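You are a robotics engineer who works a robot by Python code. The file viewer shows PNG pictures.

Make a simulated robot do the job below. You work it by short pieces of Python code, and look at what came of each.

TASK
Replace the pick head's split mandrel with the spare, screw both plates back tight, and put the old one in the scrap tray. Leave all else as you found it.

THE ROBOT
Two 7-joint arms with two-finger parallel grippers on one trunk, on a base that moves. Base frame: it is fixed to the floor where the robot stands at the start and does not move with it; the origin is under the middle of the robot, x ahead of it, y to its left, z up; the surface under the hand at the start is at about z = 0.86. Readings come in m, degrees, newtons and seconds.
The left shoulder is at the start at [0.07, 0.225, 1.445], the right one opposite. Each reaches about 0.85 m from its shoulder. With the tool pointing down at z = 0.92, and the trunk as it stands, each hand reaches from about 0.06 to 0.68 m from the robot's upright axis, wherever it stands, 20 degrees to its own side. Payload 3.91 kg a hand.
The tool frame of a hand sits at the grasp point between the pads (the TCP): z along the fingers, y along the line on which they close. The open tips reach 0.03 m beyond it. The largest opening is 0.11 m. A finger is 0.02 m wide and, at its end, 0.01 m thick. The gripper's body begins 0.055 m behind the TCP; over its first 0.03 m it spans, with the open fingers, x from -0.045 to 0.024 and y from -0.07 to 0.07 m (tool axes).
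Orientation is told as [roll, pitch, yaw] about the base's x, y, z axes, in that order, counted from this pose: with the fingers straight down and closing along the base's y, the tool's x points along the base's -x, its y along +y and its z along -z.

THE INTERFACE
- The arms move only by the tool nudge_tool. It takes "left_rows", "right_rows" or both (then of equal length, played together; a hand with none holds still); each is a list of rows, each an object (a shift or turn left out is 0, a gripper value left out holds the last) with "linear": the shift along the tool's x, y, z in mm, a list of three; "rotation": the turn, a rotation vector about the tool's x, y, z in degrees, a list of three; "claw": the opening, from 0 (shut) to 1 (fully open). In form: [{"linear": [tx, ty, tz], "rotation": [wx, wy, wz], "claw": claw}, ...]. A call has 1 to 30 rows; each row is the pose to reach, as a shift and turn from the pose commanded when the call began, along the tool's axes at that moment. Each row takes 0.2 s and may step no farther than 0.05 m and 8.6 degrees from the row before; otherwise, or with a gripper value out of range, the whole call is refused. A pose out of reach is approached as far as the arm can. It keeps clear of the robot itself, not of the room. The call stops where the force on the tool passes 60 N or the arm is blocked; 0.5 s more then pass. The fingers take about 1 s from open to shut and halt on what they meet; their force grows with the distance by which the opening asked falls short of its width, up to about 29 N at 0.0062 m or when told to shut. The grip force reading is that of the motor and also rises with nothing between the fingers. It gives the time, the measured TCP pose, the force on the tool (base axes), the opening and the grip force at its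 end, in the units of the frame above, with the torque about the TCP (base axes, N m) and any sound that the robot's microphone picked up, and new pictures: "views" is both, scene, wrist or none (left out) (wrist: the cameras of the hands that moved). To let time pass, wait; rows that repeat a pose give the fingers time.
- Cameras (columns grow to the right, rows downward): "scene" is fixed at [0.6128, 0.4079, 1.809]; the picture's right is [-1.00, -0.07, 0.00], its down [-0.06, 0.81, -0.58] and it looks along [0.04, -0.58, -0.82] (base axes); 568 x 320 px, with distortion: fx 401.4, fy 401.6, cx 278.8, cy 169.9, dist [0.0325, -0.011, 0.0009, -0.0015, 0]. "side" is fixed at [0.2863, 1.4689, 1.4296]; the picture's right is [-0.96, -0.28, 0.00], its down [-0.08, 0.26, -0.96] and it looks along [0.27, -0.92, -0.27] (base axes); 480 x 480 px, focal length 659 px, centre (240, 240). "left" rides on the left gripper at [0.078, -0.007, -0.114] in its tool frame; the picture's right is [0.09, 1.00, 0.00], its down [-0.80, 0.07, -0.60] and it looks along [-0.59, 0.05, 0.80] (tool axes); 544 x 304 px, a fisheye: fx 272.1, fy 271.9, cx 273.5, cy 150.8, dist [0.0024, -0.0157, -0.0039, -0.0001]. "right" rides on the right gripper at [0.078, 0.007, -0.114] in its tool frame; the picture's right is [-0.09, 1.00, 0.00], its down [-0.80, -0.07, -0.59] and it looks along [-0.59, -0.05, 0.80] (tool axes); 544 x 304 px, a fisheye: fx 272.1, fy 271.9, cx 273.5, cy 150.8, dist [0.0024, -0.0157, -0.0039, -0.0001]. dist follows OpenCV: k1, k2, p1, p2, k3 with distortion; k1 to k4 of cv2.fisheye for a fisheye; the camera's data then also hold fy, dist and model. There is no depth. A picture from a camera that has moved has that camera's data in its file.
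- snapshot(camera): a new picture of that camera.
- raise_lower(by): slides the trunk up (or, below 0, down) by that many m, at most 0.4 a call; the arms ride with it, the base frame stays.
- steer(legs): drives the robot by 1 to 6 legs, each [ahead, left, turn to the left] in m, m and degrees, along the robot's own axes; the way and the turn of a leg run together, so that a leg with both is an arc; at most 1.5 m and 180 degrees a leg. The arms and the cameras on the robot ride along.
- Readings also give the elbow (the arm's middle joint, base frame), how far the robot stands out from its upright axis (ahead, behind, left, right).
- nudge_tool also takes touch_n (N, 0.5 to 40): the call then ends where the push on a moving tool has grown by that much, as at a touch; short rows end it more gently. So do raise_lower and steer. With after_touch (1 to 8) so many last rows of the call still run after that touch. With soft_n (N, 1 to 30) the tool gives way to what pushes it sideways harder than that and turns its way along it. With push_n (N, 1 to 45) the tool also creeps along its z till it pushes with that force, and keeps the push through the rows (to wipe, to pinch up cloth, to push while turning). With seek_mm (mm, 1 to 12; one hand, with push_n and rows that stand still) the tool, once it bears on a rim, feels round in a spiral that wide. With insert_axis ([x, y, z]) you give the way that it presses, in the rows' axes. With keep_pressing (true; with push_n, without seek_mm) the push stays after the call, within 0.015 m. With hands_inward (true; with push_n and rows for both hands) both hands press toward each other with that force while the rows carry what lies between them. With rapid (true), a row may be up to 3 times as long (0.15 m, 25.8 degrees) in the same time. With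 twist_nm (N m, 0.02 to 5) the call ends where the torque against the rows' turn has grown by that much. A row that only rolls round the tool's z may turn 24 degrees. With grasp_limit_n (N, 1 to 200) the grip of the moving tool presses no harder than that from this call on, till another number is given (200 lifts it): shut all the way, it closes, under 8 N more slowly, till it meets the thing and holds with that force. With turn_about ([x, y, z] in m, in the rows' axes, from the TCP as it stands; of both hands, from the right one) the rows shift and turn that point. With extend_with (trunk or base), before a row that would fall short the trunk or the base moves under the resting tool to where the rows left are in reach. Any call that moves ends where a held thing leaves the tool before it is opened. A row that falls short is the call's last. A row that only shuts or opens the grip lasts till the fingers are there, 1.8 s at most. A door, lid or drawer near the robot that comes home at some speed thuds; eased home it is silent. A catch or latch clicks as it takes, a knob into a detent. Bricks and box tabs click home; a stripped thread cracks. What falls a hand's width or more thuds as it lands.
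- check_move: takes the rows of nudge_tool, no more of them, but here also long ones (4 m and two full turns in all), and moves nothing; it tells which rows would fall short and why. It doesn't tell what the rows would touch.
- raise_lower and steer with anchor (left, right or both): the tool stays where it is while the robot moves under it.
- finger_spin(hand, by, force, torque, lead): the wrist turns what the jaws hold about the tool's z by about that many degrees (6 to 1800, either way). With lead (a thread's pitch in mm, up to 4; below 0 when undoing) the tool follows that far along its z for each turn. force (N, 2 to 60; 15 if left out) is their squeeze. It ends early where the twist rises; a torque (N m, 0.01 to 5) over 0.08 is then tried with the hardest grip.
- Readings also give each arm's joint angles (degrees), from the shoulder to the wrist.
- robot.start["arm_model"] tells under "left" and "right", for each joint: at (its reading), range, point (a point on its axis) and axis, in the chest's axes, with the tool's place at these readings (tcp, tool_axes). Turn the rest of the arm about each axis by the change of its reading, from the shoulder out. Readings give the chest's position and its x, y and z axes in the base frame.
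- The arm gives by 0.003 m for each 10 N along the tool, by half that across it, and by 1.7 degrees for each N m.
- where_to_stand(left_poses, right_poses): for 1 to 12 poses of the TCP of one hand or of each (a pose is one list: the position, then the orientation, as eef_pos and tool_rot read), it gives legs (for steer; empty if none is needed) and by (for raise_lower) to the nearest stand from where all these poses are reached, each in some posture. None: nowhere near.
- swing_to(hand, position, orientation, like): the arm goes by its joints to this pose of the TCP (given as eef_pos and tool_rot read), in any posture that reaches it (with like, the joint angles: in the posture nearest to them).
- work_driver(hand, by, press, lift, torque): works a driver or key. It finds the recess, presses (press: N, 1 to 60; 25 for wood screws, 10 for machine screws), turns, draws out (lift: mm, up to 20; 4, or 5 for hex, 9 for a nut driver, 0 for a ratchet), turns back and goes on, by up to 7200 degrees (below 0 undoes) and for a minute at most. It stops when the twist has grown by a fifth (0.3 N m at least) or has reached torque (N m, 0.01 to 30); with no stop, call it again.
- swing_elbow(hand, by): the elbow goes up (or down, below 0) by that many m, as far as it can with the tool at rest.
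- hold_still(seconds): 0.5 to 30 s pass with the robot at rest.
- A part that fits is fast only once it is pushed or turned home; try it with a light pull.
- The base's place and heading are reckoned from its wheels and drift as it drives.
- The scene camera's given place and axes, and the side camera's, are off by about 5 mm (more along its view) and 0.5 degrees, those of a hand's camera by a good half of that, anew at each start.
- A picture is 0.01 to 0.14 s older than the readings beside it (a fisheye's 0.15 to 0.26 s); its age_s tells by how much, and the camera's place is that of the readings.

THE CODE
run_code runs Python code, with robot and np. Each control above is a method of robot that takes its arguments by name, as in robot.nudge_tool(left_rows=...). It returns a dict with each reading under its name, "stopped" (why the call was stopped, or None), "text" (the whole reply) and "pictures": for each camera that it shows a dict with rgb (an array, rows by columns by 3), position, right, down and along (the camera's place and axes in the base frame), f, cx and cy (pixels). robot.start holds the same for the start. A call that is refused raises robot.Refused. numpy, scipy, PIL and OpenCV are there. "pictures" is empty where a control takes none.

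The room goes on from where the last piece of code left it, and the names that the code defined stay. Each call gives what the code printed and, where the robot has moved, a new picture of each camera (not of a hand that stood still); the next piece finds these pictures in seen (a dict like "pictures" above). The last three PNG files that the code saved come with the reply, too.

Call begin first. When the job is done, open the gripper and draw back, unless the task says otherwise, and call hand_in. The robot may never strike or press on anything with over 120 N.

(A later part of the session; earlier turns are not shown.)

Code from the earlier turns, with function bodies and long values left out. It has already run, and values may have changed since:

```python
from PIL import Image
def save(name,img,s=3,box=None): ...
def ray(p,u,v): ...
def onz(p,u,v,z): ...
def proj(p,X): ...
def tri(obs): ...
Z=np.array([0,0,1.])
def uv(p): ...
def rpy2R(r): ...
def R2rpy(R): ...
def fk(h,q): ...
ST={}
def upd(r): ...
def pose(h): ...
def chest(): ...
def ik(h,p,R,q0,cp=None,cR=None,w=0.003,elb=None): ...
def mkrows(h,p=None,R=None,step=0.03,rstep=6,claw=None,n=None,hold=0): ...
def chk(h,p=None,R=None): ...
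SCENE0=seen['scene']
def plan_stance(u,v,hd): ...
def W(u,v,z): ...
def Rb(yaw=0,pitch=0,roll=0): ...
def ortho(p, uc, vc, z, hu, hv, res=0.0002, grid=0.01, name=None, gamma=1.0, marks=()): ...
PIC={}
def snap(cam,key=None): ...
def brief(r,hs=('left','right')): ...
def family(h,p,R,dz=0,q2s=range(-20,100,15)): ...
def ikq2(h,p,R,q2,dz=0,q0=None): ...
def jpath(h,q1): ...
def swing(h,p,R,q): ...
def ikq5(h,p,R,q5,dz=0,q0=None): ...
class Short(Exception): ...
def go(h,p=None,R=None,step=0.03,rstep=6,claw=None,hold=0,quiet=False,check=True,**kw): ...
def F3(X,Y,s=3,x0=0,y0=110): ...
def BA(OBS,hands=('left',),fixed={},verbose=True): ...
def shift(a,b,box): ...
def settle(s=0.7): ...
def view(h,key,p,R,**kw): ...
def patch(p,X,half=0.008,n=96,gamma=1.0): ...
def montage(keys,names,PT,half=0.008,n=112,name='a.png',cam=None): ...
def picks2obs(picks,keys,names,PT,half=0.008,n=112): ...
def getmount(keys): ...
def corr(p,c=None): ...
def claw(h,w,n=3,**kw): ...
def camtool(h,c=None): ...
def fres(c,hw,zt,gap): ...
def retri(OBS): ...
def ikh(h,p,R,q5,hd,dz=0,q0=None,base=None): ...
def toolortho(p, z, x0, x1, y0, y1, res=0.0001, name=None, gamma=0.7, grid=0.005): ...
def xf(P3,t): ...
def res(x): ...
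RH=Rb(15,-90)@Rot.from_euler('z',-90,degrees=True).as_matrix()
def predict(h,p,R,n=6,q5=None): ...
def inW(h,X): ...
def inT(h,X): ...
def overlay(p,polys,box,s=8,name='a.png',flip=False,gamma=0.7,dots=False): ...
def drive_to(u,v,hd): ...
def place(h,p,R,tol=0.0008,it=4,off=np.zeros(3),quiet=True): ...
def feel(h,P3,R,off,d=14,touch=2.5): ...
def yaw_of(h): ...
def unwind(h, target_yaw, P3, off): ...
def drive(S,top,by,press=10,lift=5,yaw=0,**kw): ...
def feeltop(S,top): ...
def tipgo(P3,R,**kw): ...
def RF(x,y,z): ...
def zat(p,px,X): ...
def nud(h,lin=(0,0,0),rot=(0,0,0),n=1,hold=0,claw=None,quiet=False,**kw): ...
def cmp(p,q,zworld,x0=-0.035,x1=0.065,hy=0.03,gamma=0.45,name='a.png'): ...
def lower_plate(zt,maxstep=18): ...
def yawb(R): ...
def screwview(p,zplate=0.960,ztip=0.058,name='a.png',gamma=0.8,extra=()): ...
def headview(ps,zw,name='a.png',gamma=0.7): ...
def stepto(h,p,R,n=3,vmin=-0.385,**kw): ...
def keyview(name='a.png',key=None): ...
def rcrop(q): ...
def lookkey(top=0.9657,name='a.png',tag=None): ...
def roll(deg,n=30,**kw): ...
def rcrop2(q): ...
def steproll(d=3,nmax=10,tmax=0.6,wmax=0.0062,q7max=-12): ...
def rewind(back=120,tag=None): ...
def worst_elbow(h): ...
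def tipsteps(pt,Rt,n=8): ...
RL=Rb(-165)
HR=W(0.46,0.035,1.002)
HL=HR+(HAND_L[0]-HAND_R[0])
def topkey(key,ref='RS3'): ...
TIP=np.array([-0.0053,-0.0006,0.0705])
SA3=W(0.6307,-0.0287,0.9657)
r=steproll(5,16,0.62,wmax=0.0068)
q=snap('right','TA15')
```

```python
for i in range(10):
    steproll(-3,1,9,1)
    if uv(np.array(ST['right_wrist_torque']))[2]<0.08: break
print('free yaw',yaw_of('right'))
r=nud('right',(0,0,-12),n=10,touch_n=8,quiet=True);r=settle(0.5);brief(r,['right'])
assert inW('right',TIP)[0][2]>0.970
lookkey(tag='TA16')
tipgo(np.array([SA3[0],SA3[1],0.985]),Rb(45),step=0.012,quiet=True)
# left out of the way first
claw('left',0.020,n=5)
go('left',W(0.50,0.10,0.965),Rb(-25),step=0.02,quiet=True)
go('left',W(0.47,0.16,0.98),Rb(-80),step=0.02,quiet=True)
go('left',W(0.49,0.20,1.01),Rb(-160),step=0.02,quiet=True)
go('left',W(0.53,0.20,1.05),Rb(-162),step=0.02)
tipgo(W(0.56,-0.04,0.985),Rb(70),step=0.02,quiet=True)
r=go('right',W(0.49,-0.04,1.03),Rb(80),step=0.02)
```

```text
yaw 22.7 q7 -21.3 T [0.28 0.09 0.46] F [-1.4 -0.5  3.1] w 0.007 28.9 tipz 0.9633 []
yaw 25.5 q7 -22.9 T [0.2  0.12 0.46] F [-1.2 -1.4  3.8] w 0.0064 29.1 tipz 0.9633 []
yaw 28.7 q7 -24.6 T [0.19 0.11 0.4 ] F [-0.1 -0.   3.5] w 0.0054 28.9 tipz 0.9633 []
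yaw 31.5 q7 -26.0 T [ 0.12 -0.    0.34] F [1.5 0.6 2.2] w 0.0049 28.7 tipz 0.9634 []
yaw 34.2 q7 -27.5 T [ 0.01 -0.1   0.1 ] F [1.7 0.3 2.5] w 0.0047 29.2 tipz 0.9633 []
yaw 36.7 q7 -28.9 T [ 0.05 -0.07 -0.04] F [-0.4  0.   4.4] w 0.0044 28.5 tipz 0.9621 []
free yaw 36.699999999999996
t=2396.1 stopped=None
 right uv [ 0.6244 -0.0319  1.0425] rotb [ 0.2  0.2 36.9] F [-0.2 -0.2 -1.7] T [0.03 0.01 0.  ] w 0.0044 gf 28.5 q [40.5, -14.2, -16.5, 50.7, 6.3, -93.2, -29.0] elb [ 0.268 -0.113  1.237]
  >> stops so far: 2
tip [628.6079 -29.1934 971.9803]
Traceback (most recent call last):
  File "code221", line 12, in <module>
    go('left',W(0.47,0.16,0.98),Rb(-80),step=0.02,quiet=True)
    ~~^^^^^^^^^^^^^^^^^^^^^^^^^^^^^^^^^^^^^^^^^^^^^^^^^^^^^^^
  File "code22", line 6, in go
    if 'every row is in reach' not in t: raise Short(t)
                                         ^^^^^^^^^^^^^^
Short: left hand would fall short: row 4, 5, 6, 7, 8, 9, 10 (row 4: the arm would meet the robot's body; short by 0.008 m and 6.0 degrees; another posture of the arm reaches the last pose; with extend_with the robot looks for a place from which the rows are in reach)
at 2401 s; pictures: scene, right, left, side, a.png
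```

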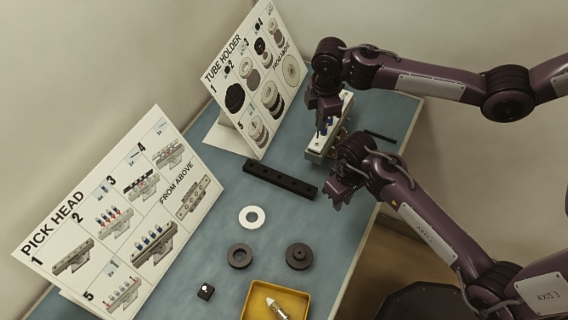

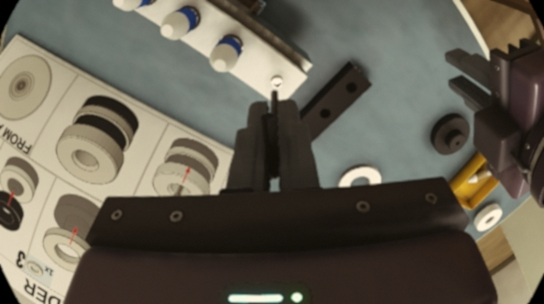

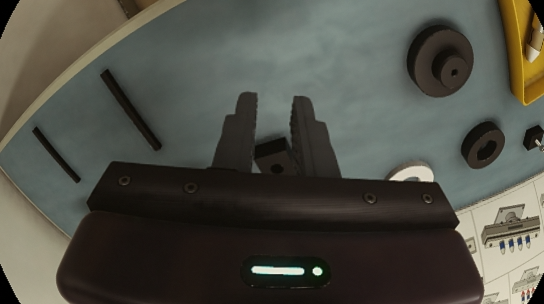

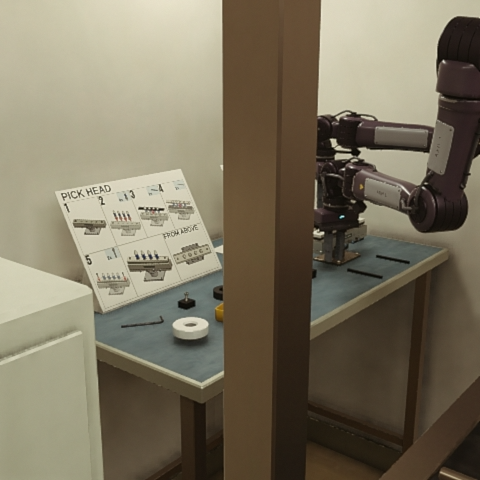

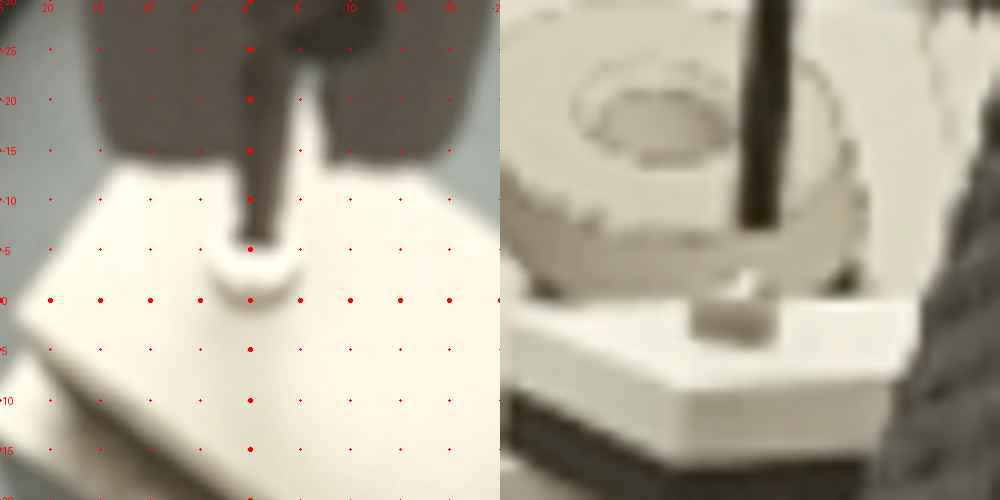

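```python
brief(settle(0.5),['left'])
go('left',W(0.48,0.13,0.94),Rb(-25),step=0.02,quiet=True)
go('left',W(0.48,0.13,0.94),Rb(-90),step=0.02)
go('left',W(0.49,0.20,1.01),Rb(-160),step=0.02,quiet=True)
go('left',W(0.53,0.20,1.05),Rb(-162),step=0.02)
tipgo(W(0.56,-0.04,0.985),Rb(70),step=0.02,quiet=True)
r=go('right',W(0.49,-0.04,1.03),Rb(80),step=0.02)
tipsteps(W(0.485,-0.03,1.002),RH)
r=go('right',HR,RH,step=0.015)
```

```text
t=2401.4 stopped=None
 left uv [0.4993 0.0989 0.9671] rotb [  0.2  -0.5 -24.9] F [ 0.4 -0.   0.8] T [ 0.    0.   -0.02] w 0.0201 gf 0.1 q [7.2, -1.7, -20.9, 87.6, 10.3, -94.4, -6.6] elb [0.171 0.261 1.146]
  >> stops so far: 2
t=2405.7 stopped=None
 left uv [0.4788 0.1289 0.9392] rotb [ -0.1  -0.2 -90.2] F [0.1 0.3 0.4] T [0.01 0.02 0.01] w 0.0201 gf 0.1 q [2.2, -1.1, -10.6, 88.8, -22.6, -91.1, -49.4] elb [0.146 0.269 1.144]
  >> stops so far: 2
t=2410.1 stopped=None
 left uv [0.5312 0.2037 1.0508] rotb [  -0.1   -0.3 -161.6] F [0.3 0.1 0.9] T [ 0.01  0.   -0.02] w 0.0201 gf 0.0 q [10.3, -7.2, 6.3, 97.8, -25.5, -109.2, -134.7] elb [0.185 0.237 1.15 ]
  >> stops so far: 2
t=2412.7 stopped=stopped in row 1 (right hand): the arm was blocked (arm near the robot's body); the commanded pose is now the measured one
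 right uv [ 0.5591 -0.0432  1.0556] rotb [-0.2  0.2 70.1] F [-0.7  0.4  0.6] T [ 0.02 -0.    0.03] w 0.0044 gf 29.2 q [25.7, -10.4, -16.0, 75.6, -10.7, -103.0, -48.3] elb [ 0.208 -0.121  1.186]
  >> stops so far: 3
  >> stopped in row 1 (right hand): the arm was blocked (arm near the robot's body); the commanded pose is now the measured one
1 [ 0.1712 -0.1482  1.165 ] -0.31
2 [ 0.1407 -0.188   1.1565] -0.328
3 [ 0.1274 -0.2449  1.1602] -0.341
4 [ 0.1218 -0.2965  1.1803] -0.349
5 [ 0.1204 -0.3143  1.1896] -0.346
6 [ 0.1184 -0.3158  1.1904] -0.34
7 [ 0.1127 -0.3078  1.1858] -0.328
8 [ 0.1105 -0.2908  1.1792] -0.31
t=2421.5 stopped=None
 right uv [ 0.486  -0.0286  1.0031] rotb [-90.    0.2 104.5] F [ 0.2  0.5 -1.1] T [-0.01  0.01  0.03] w 0.0044 gf 28.6 q [13.2, 27.4, -79.8, 81.2, 54.7, 4.4, -52.8] elb [ 0.111 -0.291  1.179]
  >> stops so far: 3
t=2423.0 stopped=None
 right uv [0.459  0.0363 1.0021] rotb [-90.    0.  104.8] F [ 0.4  0.3 -0.3] T [-0.02 -0.01  0.  ] w 0.0044 gf 28.7 q [10.3, 19.3, -81.8, 78.9, 57.5, 4.4, -59.1] elb [ 0.104 -0.253  1.161]
  >> stops so far: 3
at 2423 s; pictures: scene, right, left, side
```

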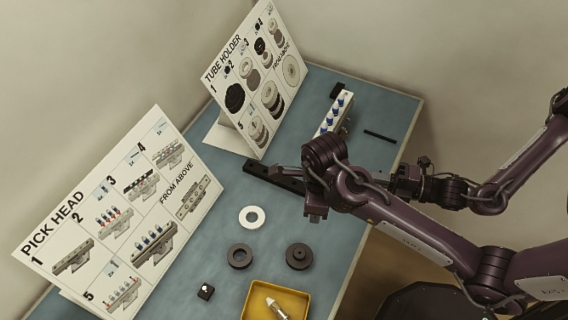

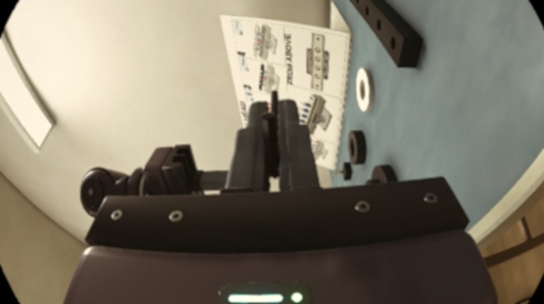

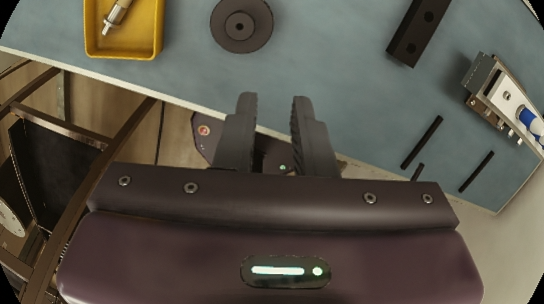

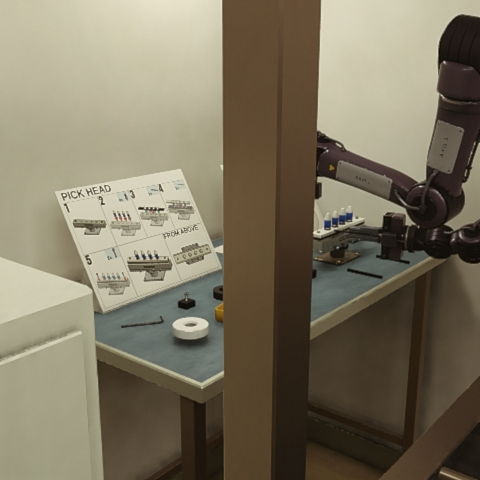

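```python
go('left',HL+Z*0.027+RL[:,0]*0.02,RL,step=0.015,quiet=True)
r=go('left',HL+Z*0.022-RL[:,1]*0.004,RL,step=0.008,quiet=True);r=settle(0.8);brief(r)
topkey('RS7',ref='RS4')
```

```text
t=2427.9 stopped=None
 left uv [0.5074 0.0527 1.0533] rotb [  -0.2   -0.1 -165.3] F [-0.6  0.1 -0.3] T [ 0.03 -0.01  0.02] w 0.0201 gf 0.1 q [14.0, -7.8, -19.0, 91.0, -9.6, -106.9, -128.1] elb [0.2   0.223 1.163]
 right uv [0.459  0.0355 1.0028] rotb [-90.    0.  104.8] F [ 0.7  1.3 -0.4] T [-0.03  0.02 -0.02] w 0.0044 gf 28.4 q [10.3, 19.4, -81.8, 79.1, 57.5, 4.4, -59.2] elb [ 0.102 -0.252  1.158]
  >> stops so far: 3
[-51.1285   4.5848  50.5736] [ 1.     -0.0018 -0.0017]
at 2428 s; pictures: scene, left, side, a.png
```

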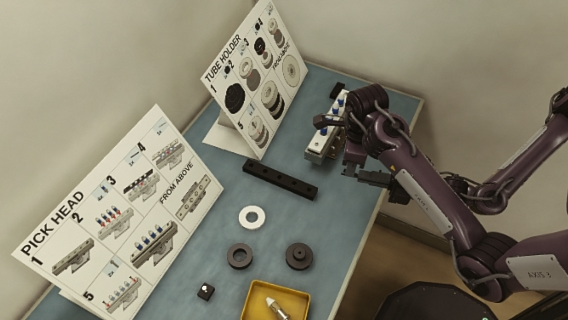

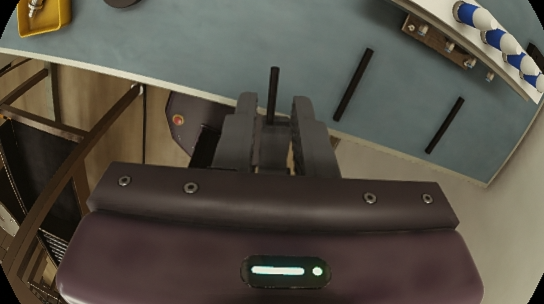

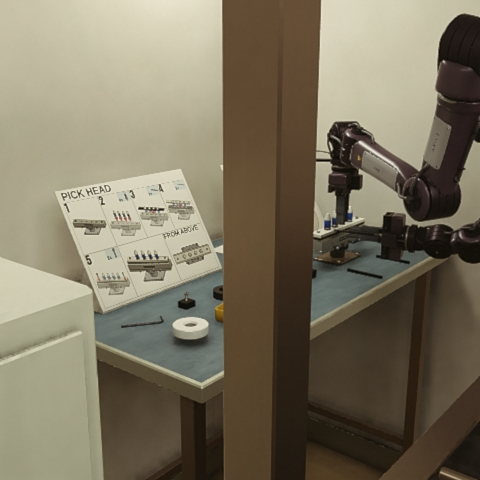

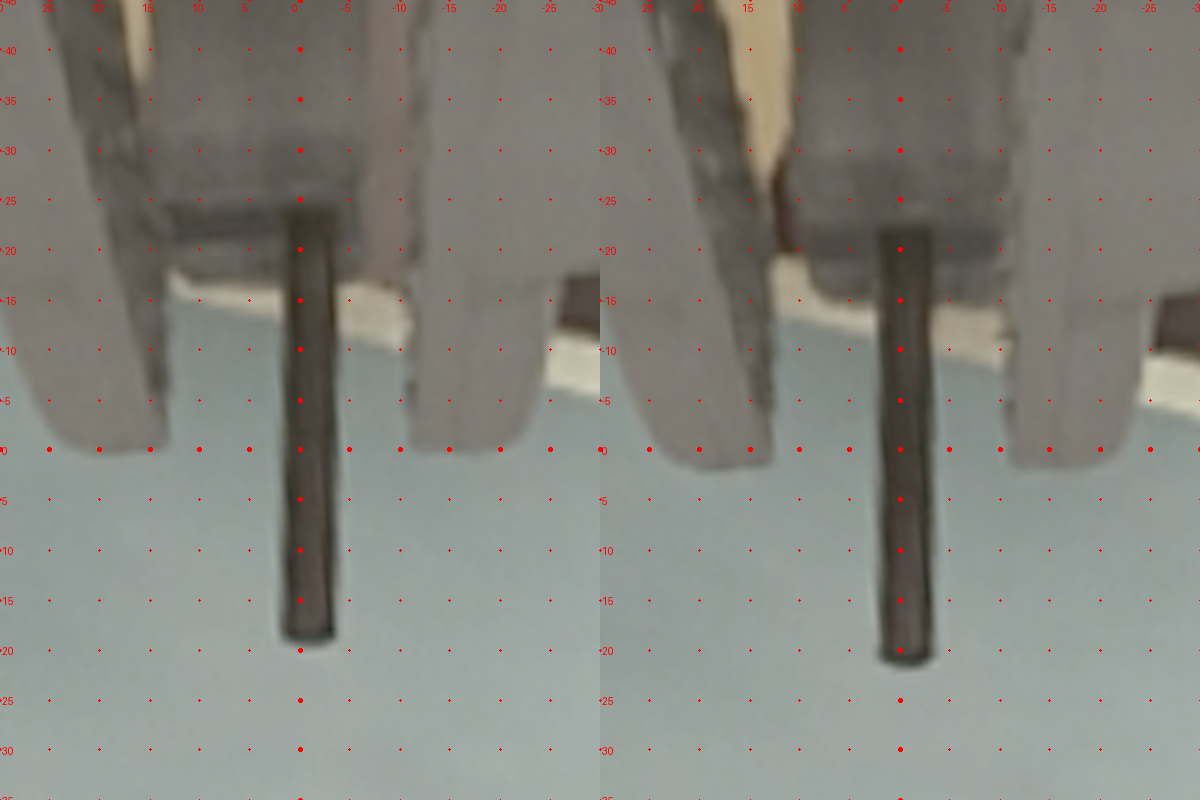

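```python
r=claw('left',0.016,n=3)
r=nud('left',(-0.5,-0.8,22.0),n=14,touch_n=3,quiet=True);r=settle(0.8);brief(r,['left'])
keyview(key='RS8')
```

```text
t=2432.8 stopped=None
 left uv [0.509  0.0532 1.0299] rotb [  -0.3   -0.1 -165.2] F [-0.4  0.1  0.6] T [-0.    0.01  0.  ] w 0.0157 gf 0.0 q [13.4, -7.1, -19.2, 88.2, -10.0, -103.4, -127.6] elb [0.199 0.227 1.158]
  >> stops so far: 3
right tcp in left [-52.7887   4.5004  27.269 ] axis [ 1.     -0.     -0.0017]
at 2433 s; pictures: scene, left, side, a.png
```

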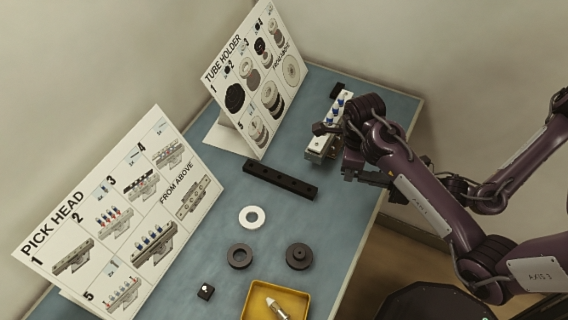

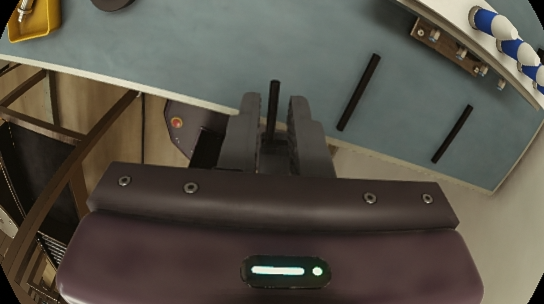

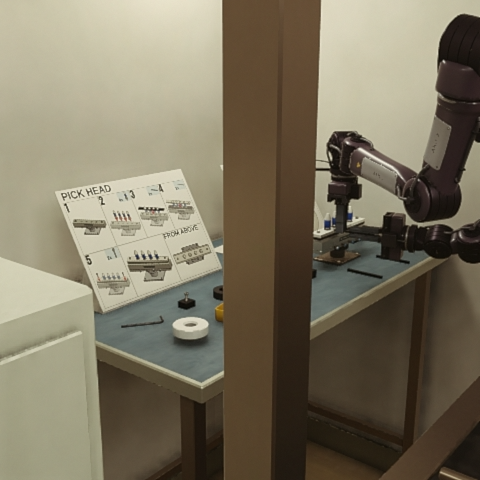

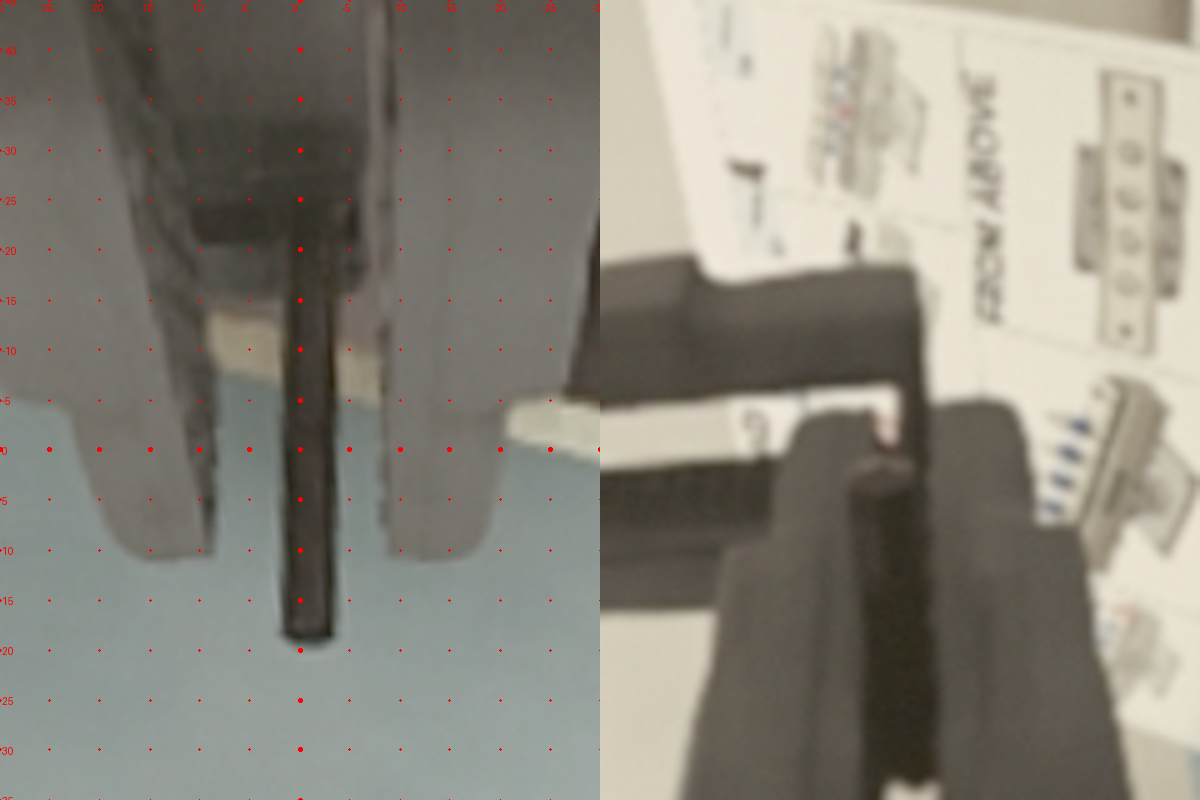

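```python
r=nud('left',(-1.8,-0.9,1.6),n=3,touch_n=3,quiet=True);r=settle(0.5)
r=claw('left',0.008,n=3);r=claw('left',0.0,n=5,grasp_limit_n=200);r=settle(0.6);brief(r)
assert 0.0038<r['left_grip_width']<0.0055 and r['left_gripper_force']>25
keyview(key='RS9')
r=claw('right',0.030,n=5);r=settle(0.6)
r=nud('right',(0,0,-75),n=12,touch_n=4,quiet=True);r=settle(0.6);brief(r);print(worst_elbow('right'))
```

```text
t=2437.6 stopped=None
 left uv [0.5064 0.053  1.0275] rotb [   0.    -0.1 -165.1] F [ 1.  -2.5 -0.6] T [-0.01 -0.04  0.04] w 0.0047 gf 28.9 q [12.7, -7.0, -19.1, 88.7, -10.1, -103.2, -127.6] elb [0.196 0.228 1.157]
 right uv [0.4587 0.0355 1.0032] rotb [-90.    0.1 105.2] F [-0.4  2.9  0.1] T [-0.01 -0.01  0.09] w 0.0044 gf 29.4 q [10.4, 19.6, -81.8, 79.3, 57.3, 4.4, -59.1] elb [ 0.101 -0.252  1.16 ]
  >> stops so far: 3
right tcp in left [-50.6216   4.6511  24.3884] axis [ 1.     -0.0052 -0.0017]
t=2444.4 stopped=None
 left uv [0.5062 0.0533 1.0275] rotb [  -0.1   -0.1 -165.1] F [-0.4 -0.1  0.9] T [ 0.02 -0.02  0.02] w 0.0047 gf 28.9 q [12.8, -7.0, -19.1, 88.7, -10.1, -103.2, -127.7] elb [0.196 0.228 1.157]
 right uv [0.3863 0.0151 1.0024] rotb [-90.    0.1 105.2] F [0.9 0.6 0.1] T [0.04 0.02 0.02] w 0.0296 gf 0.0 q [4.5, 26.2, -86.2, 87.0, 64.2, 7.5, -61.4] elb [ 0.066 -0.28   1.168]
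  >> stops so far: 3
-0.2923111298458988
at 2444 s; pictures: scene, right, left, side, a.png
```

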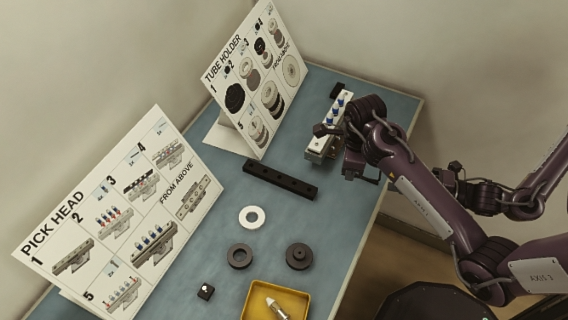

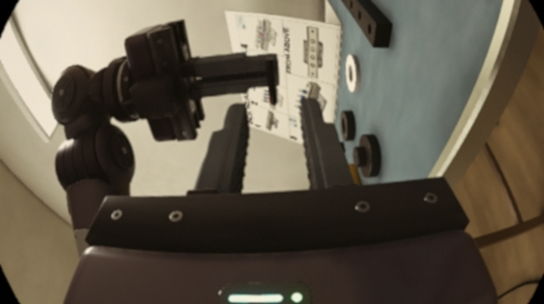

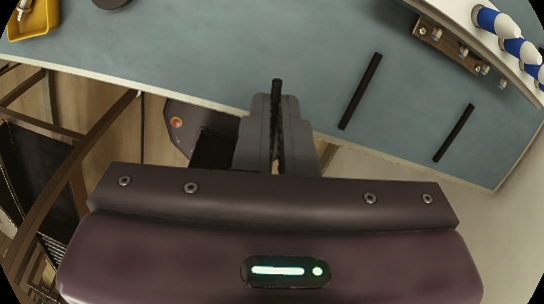

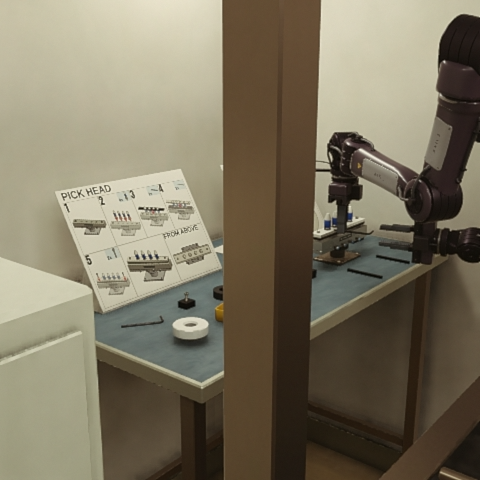

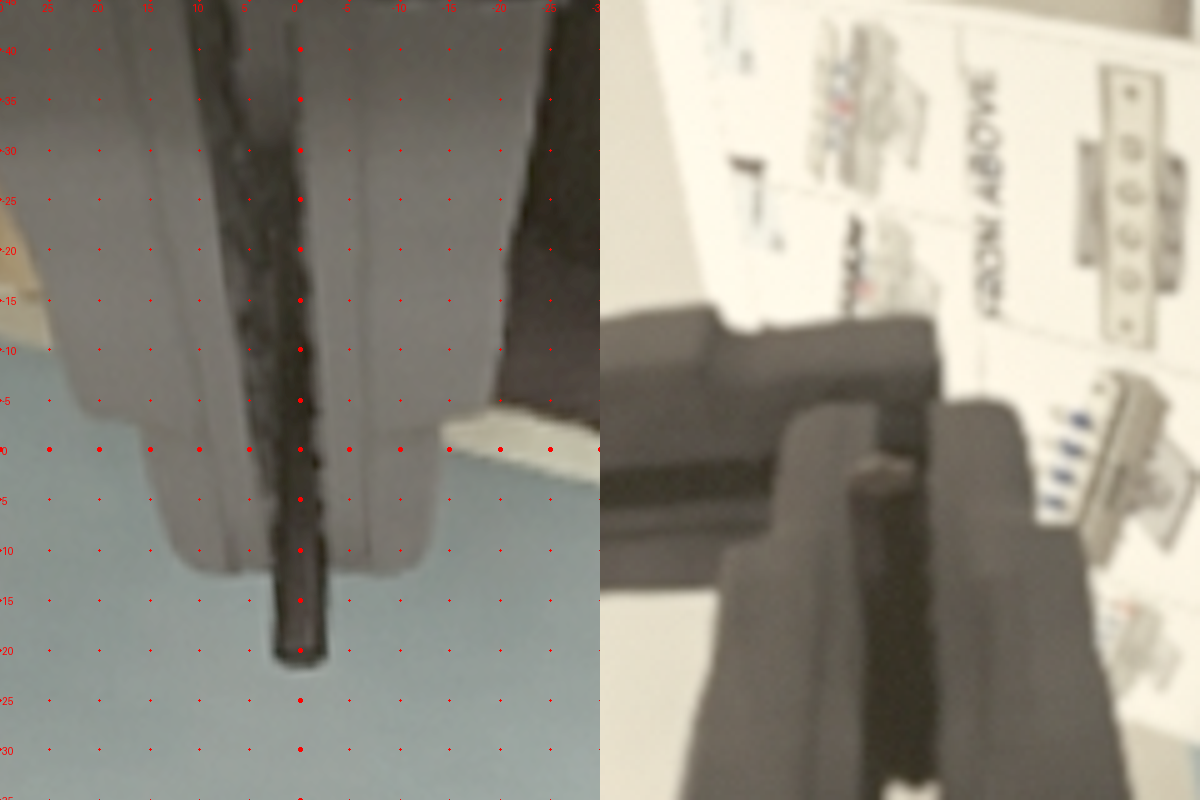

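```python
go('left',W(0.51,0.20,1.03),Rb(-160),step=0.015,quiet=True)
go('right',W(0.485,-0.03,1.002),RH,step=0.015,quiet=True)
tipsteps(W(0.49,-0.04,1.01),Rb(75))
pk=RF(0.27,-0.12,1.0);pa,Ra=pose('right')
for k in range(1,7):
    r=go('right',pa+(pk-pa)*k/6,Rb(75-k*5/6,-k*5/6),step=0.015,quiet=True)
    e=uv(np.array(r['right_elbow']));print(k,e,round(worst_elbow('right'),3),r['right_joint angles'])
    assert not r['stopped'] and e[1]>-0.25
r=go('left',RF(0.32,0.14,1.0),Rb(-145),step=0.015)
plan_stance(0.187,-0.054,-39.6)
```

```text
1 [ 0.1053 -0.3087  1.1839] -0.327
2 [ 0.1111 -0.318   1.1896] -0.339
3 [ 0.1119 -0.321   1.1956] -0.348
4 [ 0.1128 -0.3151  1.1874] -0.352
5 [ 0.1064 -0.28    1.1691] -0.35
6 [ 0.0994 -0.2198  1.1498] -0.338
7 [ 0.1185 -0.1624  1.1458] -0.326
8 [ 0.1419 -0.1282  1.1551] -0.311
t=2458.2 stopped=None
 right uv [ 0.4879 -0.0401  1.011 ] rotb [-0.1 -0.1 75. ] F [-0.3  0.5  0.9] T [-0.01  0.03  0.04] w 0.0296 gf 0.0 q [11.4, -7.6, -16.9, 87.2, -21.0, -100.8, -43.7] elb [ 0.142 -0.128  1.155]
  >> stops so far: 3
1 [ 0.1088 -0.129   1.1496] -0.331 [4.9, -6.5, -16.3, 94.6, -21.8, -101.8, -43.7]
2 [ 0.0627 -0.1325  1.1427] -0.352 [-3.3, -4.8, -16.5, 103.5, -22.2, -101.1, -42.6]
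3 [ 0.0316 -0.1316  1.1436] -0.371 [-9.9, -4.6, -14.2, 109.6, -23.1, -101.2, -44.5]
4 [-0.0136 -0.1409  1.1513] -0.385 [-17.9, -1.9, -14.8, 116.8, -23.4, -98.6, -42.6]
5 [-0.0509 -0.1366  1.1629] -0.401 [-25.3, -1.5, -12.6, 122.1, -23.7, -96.8, -43.9]
6 [-0.0877 -0.1407  1.1834] -0.413 [-33.3, 0.3, -10.8, 126.7, -24.3, -92.2, -44.3]
t=2467.7 stopped=None
 left uv [0.3543 0.1661 1.0007] rotb [  -0.2   -0.3 -145. ] F [-1.   0.5  0. ] T [0.02 0.01 0.03] w 0.0047 gf 28.4 q [-21.6, 6.1, -16.4, 120.7, -2.3, -98.6, -117.7] elb [0.03  0.321 1.157]
  >> stops so far: 3
left_eef_pos [ 0.5217 -0.1498  1.0007]
right_eef_pos [ 0.3176 -0.3194  0.9981]
left_elbow [0.3295 0.1542 1.1567]
right_elbow [-0.0163 -0.1746  1.1821]
at 2468 s; pictures: scene, right, left, side
```

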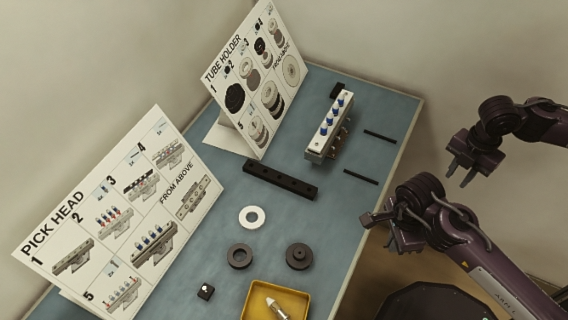

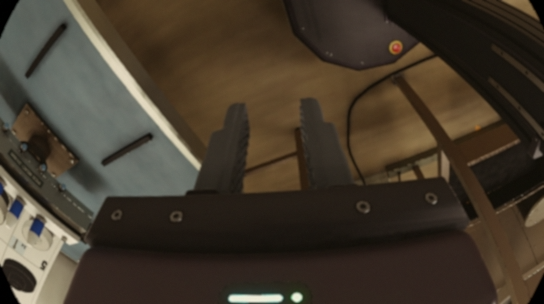

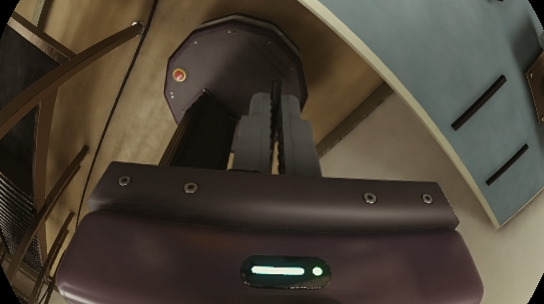

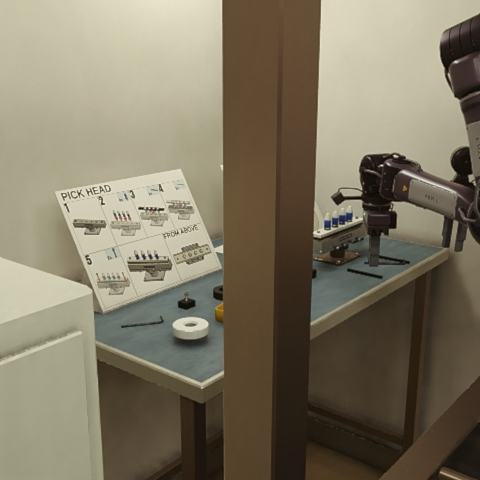

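```python
drive_to(0.185,-0.047,-39.6)
go('left',W(0.47,-0.17,0.98),Rb(-175),step=0.015,quiet=True)
r=go('left',W(0.47,-0.17,0.935),Rb(-175),step=0.015)
for y in (-110,-45,10,49.4):
    r=go('left',W(0.47,-0.17,0.935),Rb(y))
    assert not r['stopped'] and r['left_grip_width']>0.0038
```

```text
None
None
base [ 0.1815 -0.0434  0.    ] -40.400000000000006
t=2471.8 stopped=None
 left uv [ 0.5194 -0.1422  1.0001] rotb [  -0.2   -0.2 -177.8] F [-0.4 -0.3 -1.5] T [-0.02 -0.03  0.01] w 0.0047 gf 29.2 q [-21.6, 6.1, -16.4, 120.8, -2.3, -98.6, -117.6] elb [0.331 0.164 1.159]
 right uv [ 0.3147 -0.3088  0.998 ] rotb [ 0.3 -5.  37.2] F [-0.9  0.3 -0.3] T [-0.04  0.02  0.01] w 0.0296 gf 0.2 q [-33.2, 0.2, -10.8, 126.5, -24.2, -92.3, -44.3] elb [-0.018 -0.159  1.18 ]
  >> stops so far: 3
t=2474.4 stopped=None
 left uv [ 0.4698 -0.1699  0.9328] rotb [   0.2    0.1 -175. ] F [ 0.4 -1.1 -0.7] T [ 0.01 -0.03  0.  ] w 0.0047 gf 28.8 q [-18.8, 11.0, -29.0, 109.4, -1.2, -87.4, -102.4] elb [0.355 0.173 1.158]
  >> stops so far: 3
t=2477.0 stopped=None
 left uv [ 0.4691 -0.1686  0.9362] rotb [  -0.2    0.  -109.5] F [0.1 0.9 0.7] T [0.03 0.01 0.01] w 0.0047 gf 28.9 q [-17.2, 11.5, -35.3, 109.2, 26.6, -88.4, -58.8] elb [0.363 0.168 1.153]
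  >> stops so far: 3
t=2479.7 stopped=None
 left uv [ 0.4701 -0.1701  0.9333] rotb [ -0.1  -0.1 -45.3] F [-0.3  0.4 -0.2] T [ 0.   -0.01  0.  ] w 0.0047 gf 28.9 q [-12.4, 9.9, -42.5, 105.3, 59.3, -88.6, -20.7] elb [0.371 0.146 1.148]
  >> stops so far: 3
t=2482.2 stopped=None
 left uv [ 0.4699 -0.1714  0.9364] rotb [-0.4 -0.1 10.2] F [-0.7  0.3 -0.1] T [-0.04 -0.01  0.  ] w 0.0047 gf 28.3 q [-10.0, 9.3, -45.1, 103.7, 70.8, -89.1, 25.6] elb [0.377 0.136 1.148]
  >> stops so far: 3
t=2484.1 stopped=None
 left uv [ 0.4702 -0.1689  0.9355] rotb [ 0.3 -0.4 49.3] F [ 0.4 -0.2  0. ] T [-0.03  0.03  0.03] w 0.0047 gf 28.8 q [-9.4, 10.6, -46.0, 103.9, 69.5, -90.2, 67.0] elb [0.384 0.141 1.147]
  >> stops so far: 3
at 2484 s; pictures: scene, right, left, side
```

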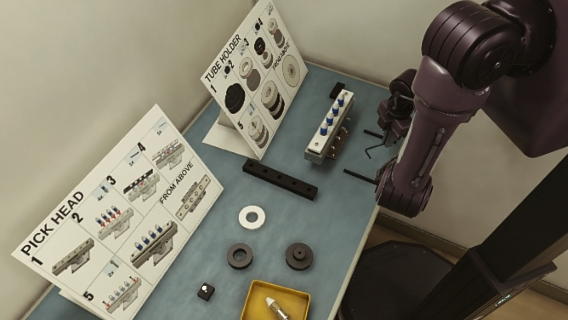

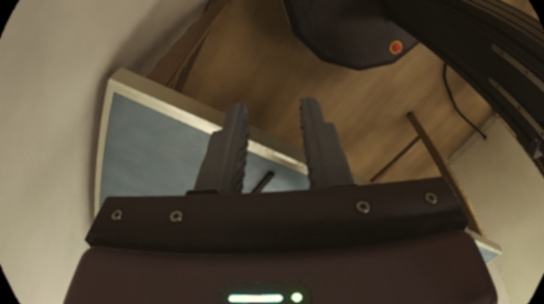

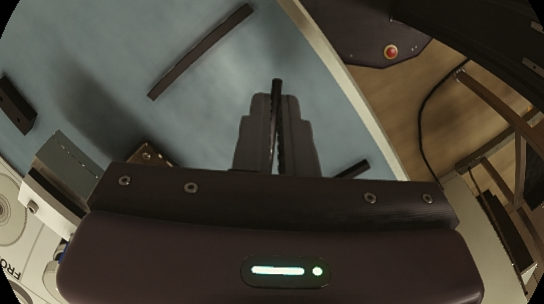

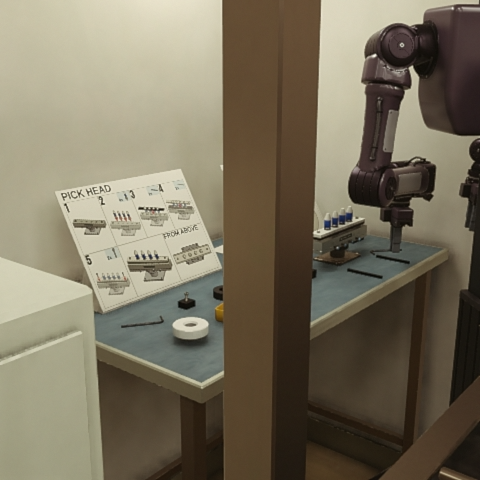

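```python
go('left',W(0.50,-0.27,0.935),Rb(49.4),step=0.015,quiet=True)
r=go('left',W(0.5129,-0.3218,0.9224),Rb(49.4),step=0.012);r=settle(0.8)
p=snap('left','KB0')
A=ortho(corr(PIC['K2']),0.50,-0.34,0.860,0.11,0.13,res=0.0004,gamma=0.7);B=ortho(corr(p),0.50,-0.34,0.860,0.11,0.13,res=0.0004,gamma=0.7)
Image.fromarray(np.hstack([np.array(A),np.array(B)])).save('a.png')
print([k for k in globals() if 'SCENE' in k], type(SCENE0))
```

```text
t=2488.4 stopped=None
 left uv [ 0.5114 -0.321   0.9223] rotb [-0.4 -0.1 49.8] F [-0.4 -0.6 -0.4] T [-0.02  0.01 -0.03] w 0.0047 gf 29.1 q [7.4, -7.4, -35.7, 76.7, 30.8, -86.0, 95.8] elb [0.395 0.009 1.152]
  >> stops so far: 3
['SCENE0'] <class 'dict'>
at 2489 s; pictures: scene, left, side, a.png
```

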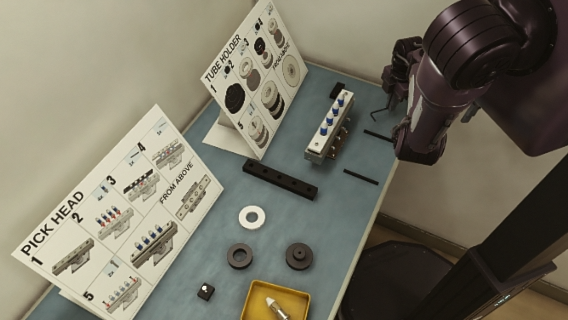

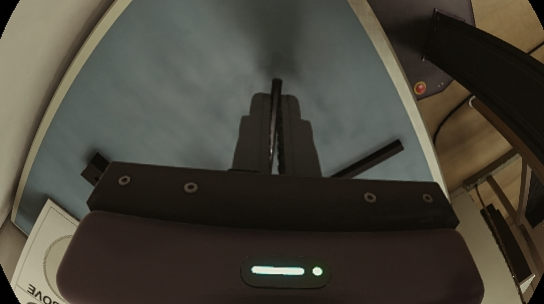

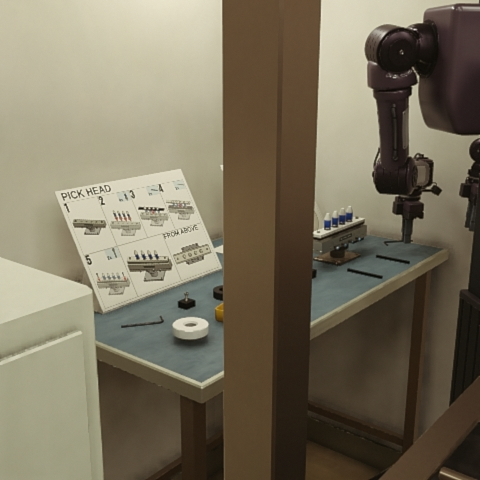

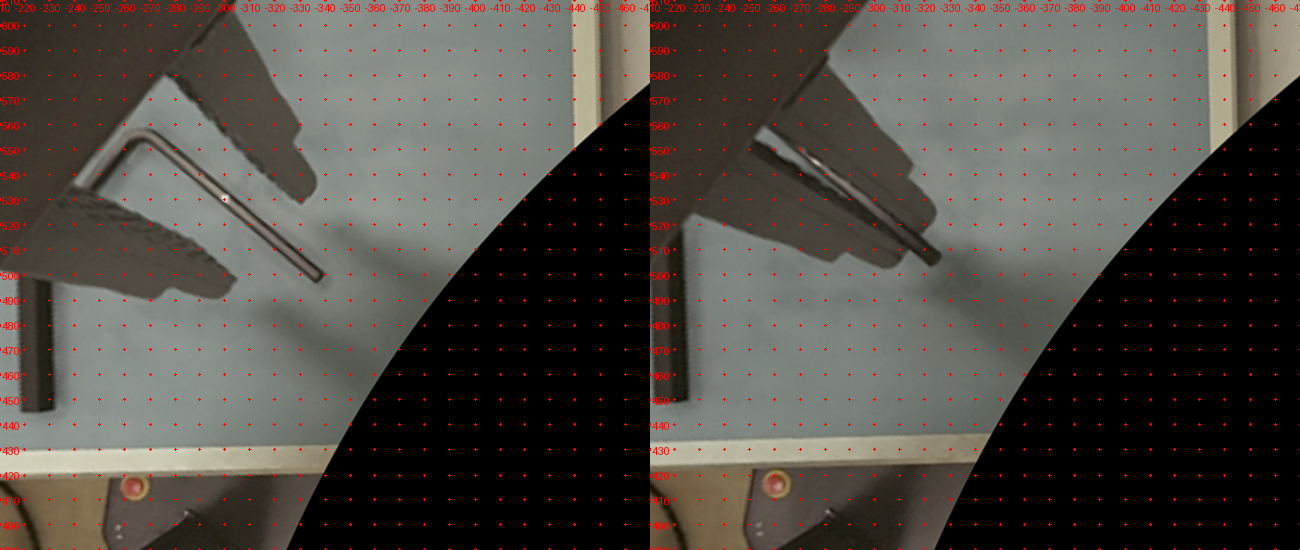

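```python
r=go('left',W(0.5169,-0.3158,0.900),Rb(49.6),step=0.006,quiet=True);r=settle(0.5)
r=nud('left',(0,0,14),n=24,touch_n=3,quiet=True);r=settle(0.6);brief(r,['left'])
r=claw('left',0.008,n=4);r=claw('left',0.03,n=4);r=settle(0.6)
r=nud('left',(0,0,-32),n=8,quiet=True);r=settle(0.8);brief(r,['left'])
p=snap('left','KB1')
A=ortho(corr(PIC['K2']),0.50,-0.34,0.860,0.11,0.13,res=0.0004,gamma=0.7);B=ortho(corr(p),0.504,-0.334,0.860,0.11,0.13,res=0.0004,gamma=0.7)
Image.fromarray(np.hstack([np.array(A),np.array(B)])).save('a.png')
```

```text
t=2495.5 stopped=stopped in row 21 (left hand): the force on the tool changed by as much as was asked; the commanded pose now lies on the row's line, as far along as the tool got
 left uv [ 0.5155 -0.3171  0.8897] rotb [ 0.3 -0.2 49.4] F [-0.3 -0.6 -0.8] T [0.   0.   0.01] w 0.0047 gf 28.7 q [7.1, -7.7, -32.0, 72.0, 20.6, -81.8, 102.0] elb [0.391 0.01  1.152]
  >> stops so far: 3
  >> stopped in row 21 (left hand): the force on the tool changed by as much as was asked; the commanded pose now lies on the row's line, as far along as the tool got
t=2496.1 stopped=None
 left uv [ 0.5154 -0.3169  0.8897] rotb [ 0.3 -0.2 49.4] F [-0.2 -0.4 -1.2] T [0.   0.04 0.  ] w 0.0047 gf 29.0 q [7.1, -7.7, -32.0, 72.0, 20.6, -81.7, 102.0] elb [0.391 0.01  1.152]
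  >> stops so far: 3
t=2502.0 stopped=None
 left uv [ 0.5158 -0.3172  0.9221] rotb [ 0.2 -0.3 49.3] F [ 0.  -0.8 -0.2] T [ 0.02 -0.   -0.01] w 0.0301 gf 0.1 q [7.3, -6.0, -34.4, 78.1, 22.4, -87.6, 102.1] elb [0.395 0.016 1.15 ]
  >> stops so far: 3
at 2502 s; pictures: scene, left, side, a.png
```

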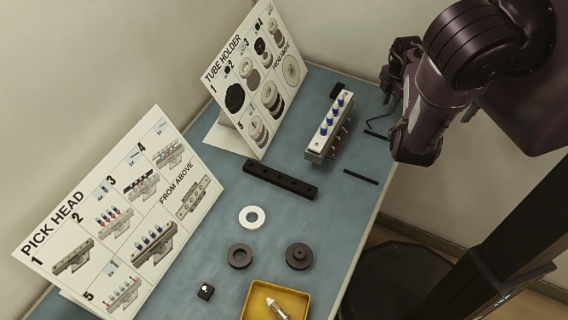

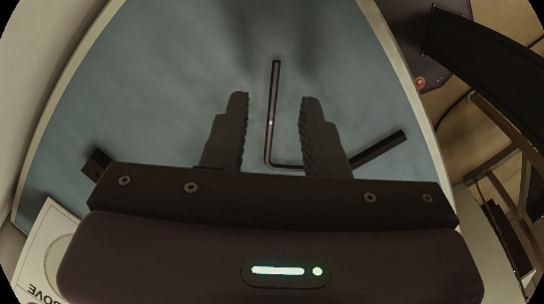

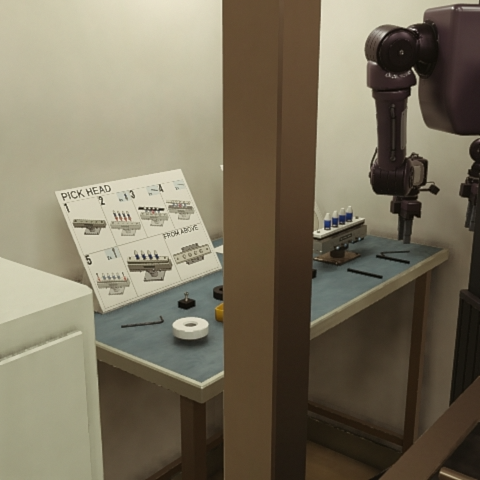

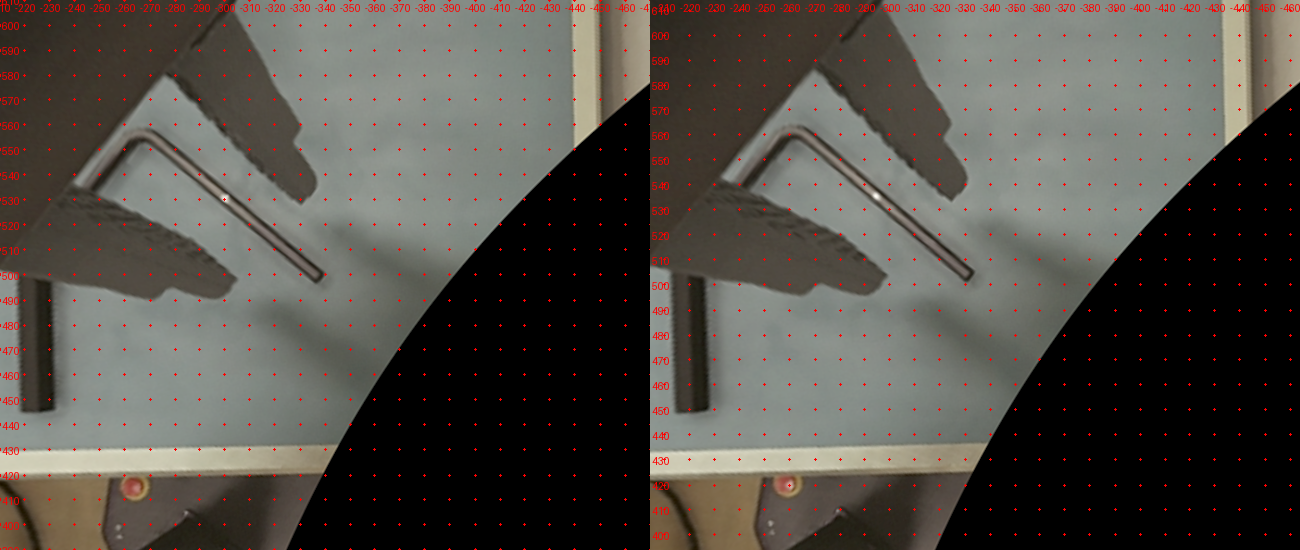

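```python
go('left',W(0.515,-0.30,1.0),Rb(49),step=0.02,quiet=True)
r=go('left',W(0.60,-0.135,1.046),Rb(30),step=0.02,quiet=True)
r=go('left',W(0.655,-0.130,1.046),Rb(25),step=0.015);r=settle(0.7)
p=snap('left','F0')
Image.fromarray((255*(p['rgb']/255.)**0.8).astype(np.uint8)).crop((60,0,484,190)).resize((1272,570),Image.LANCZOS).save('a.png')
go('left',W(0.56,-0.05,1.03),Rb(45),step=0.02,quiet=True)
r=go('left',W(0.50,0.0,1.02),Rb(60),step=0.02)
```

```text
t=2507.8 stopped=None
 left uv [ 0.653  -0.1296  1.0445] rotb [ 0.2  0.1 25.2] F [-0.8  0.2 -0.2] T [0.   0.02 0.  ] w 0.0301 gf 0.1 q [-4.5, 4.6, -3.3, 112.7, 13.6, -108.4, 56.3] elb [0.395 0.104 1.147]
  >> stops so far: 3
t=2511.7 stopped=None
 left uv [ 0.5021 -0.0023  1.0191] rotb [ 0.3  0.1 60. ] F [-0.6 -0.6  1. ] T [-0.02 -0.04 -0.01] w 0.0301 gf 0.1 q [-47.3, 8.1, -7.1, 138.3, 29.5, -90.7, 81.6] elb [0.254 0.247 1.231]
  >> stops so far: 3
at 2512 s; pictures: scene, left, side, a.png
```

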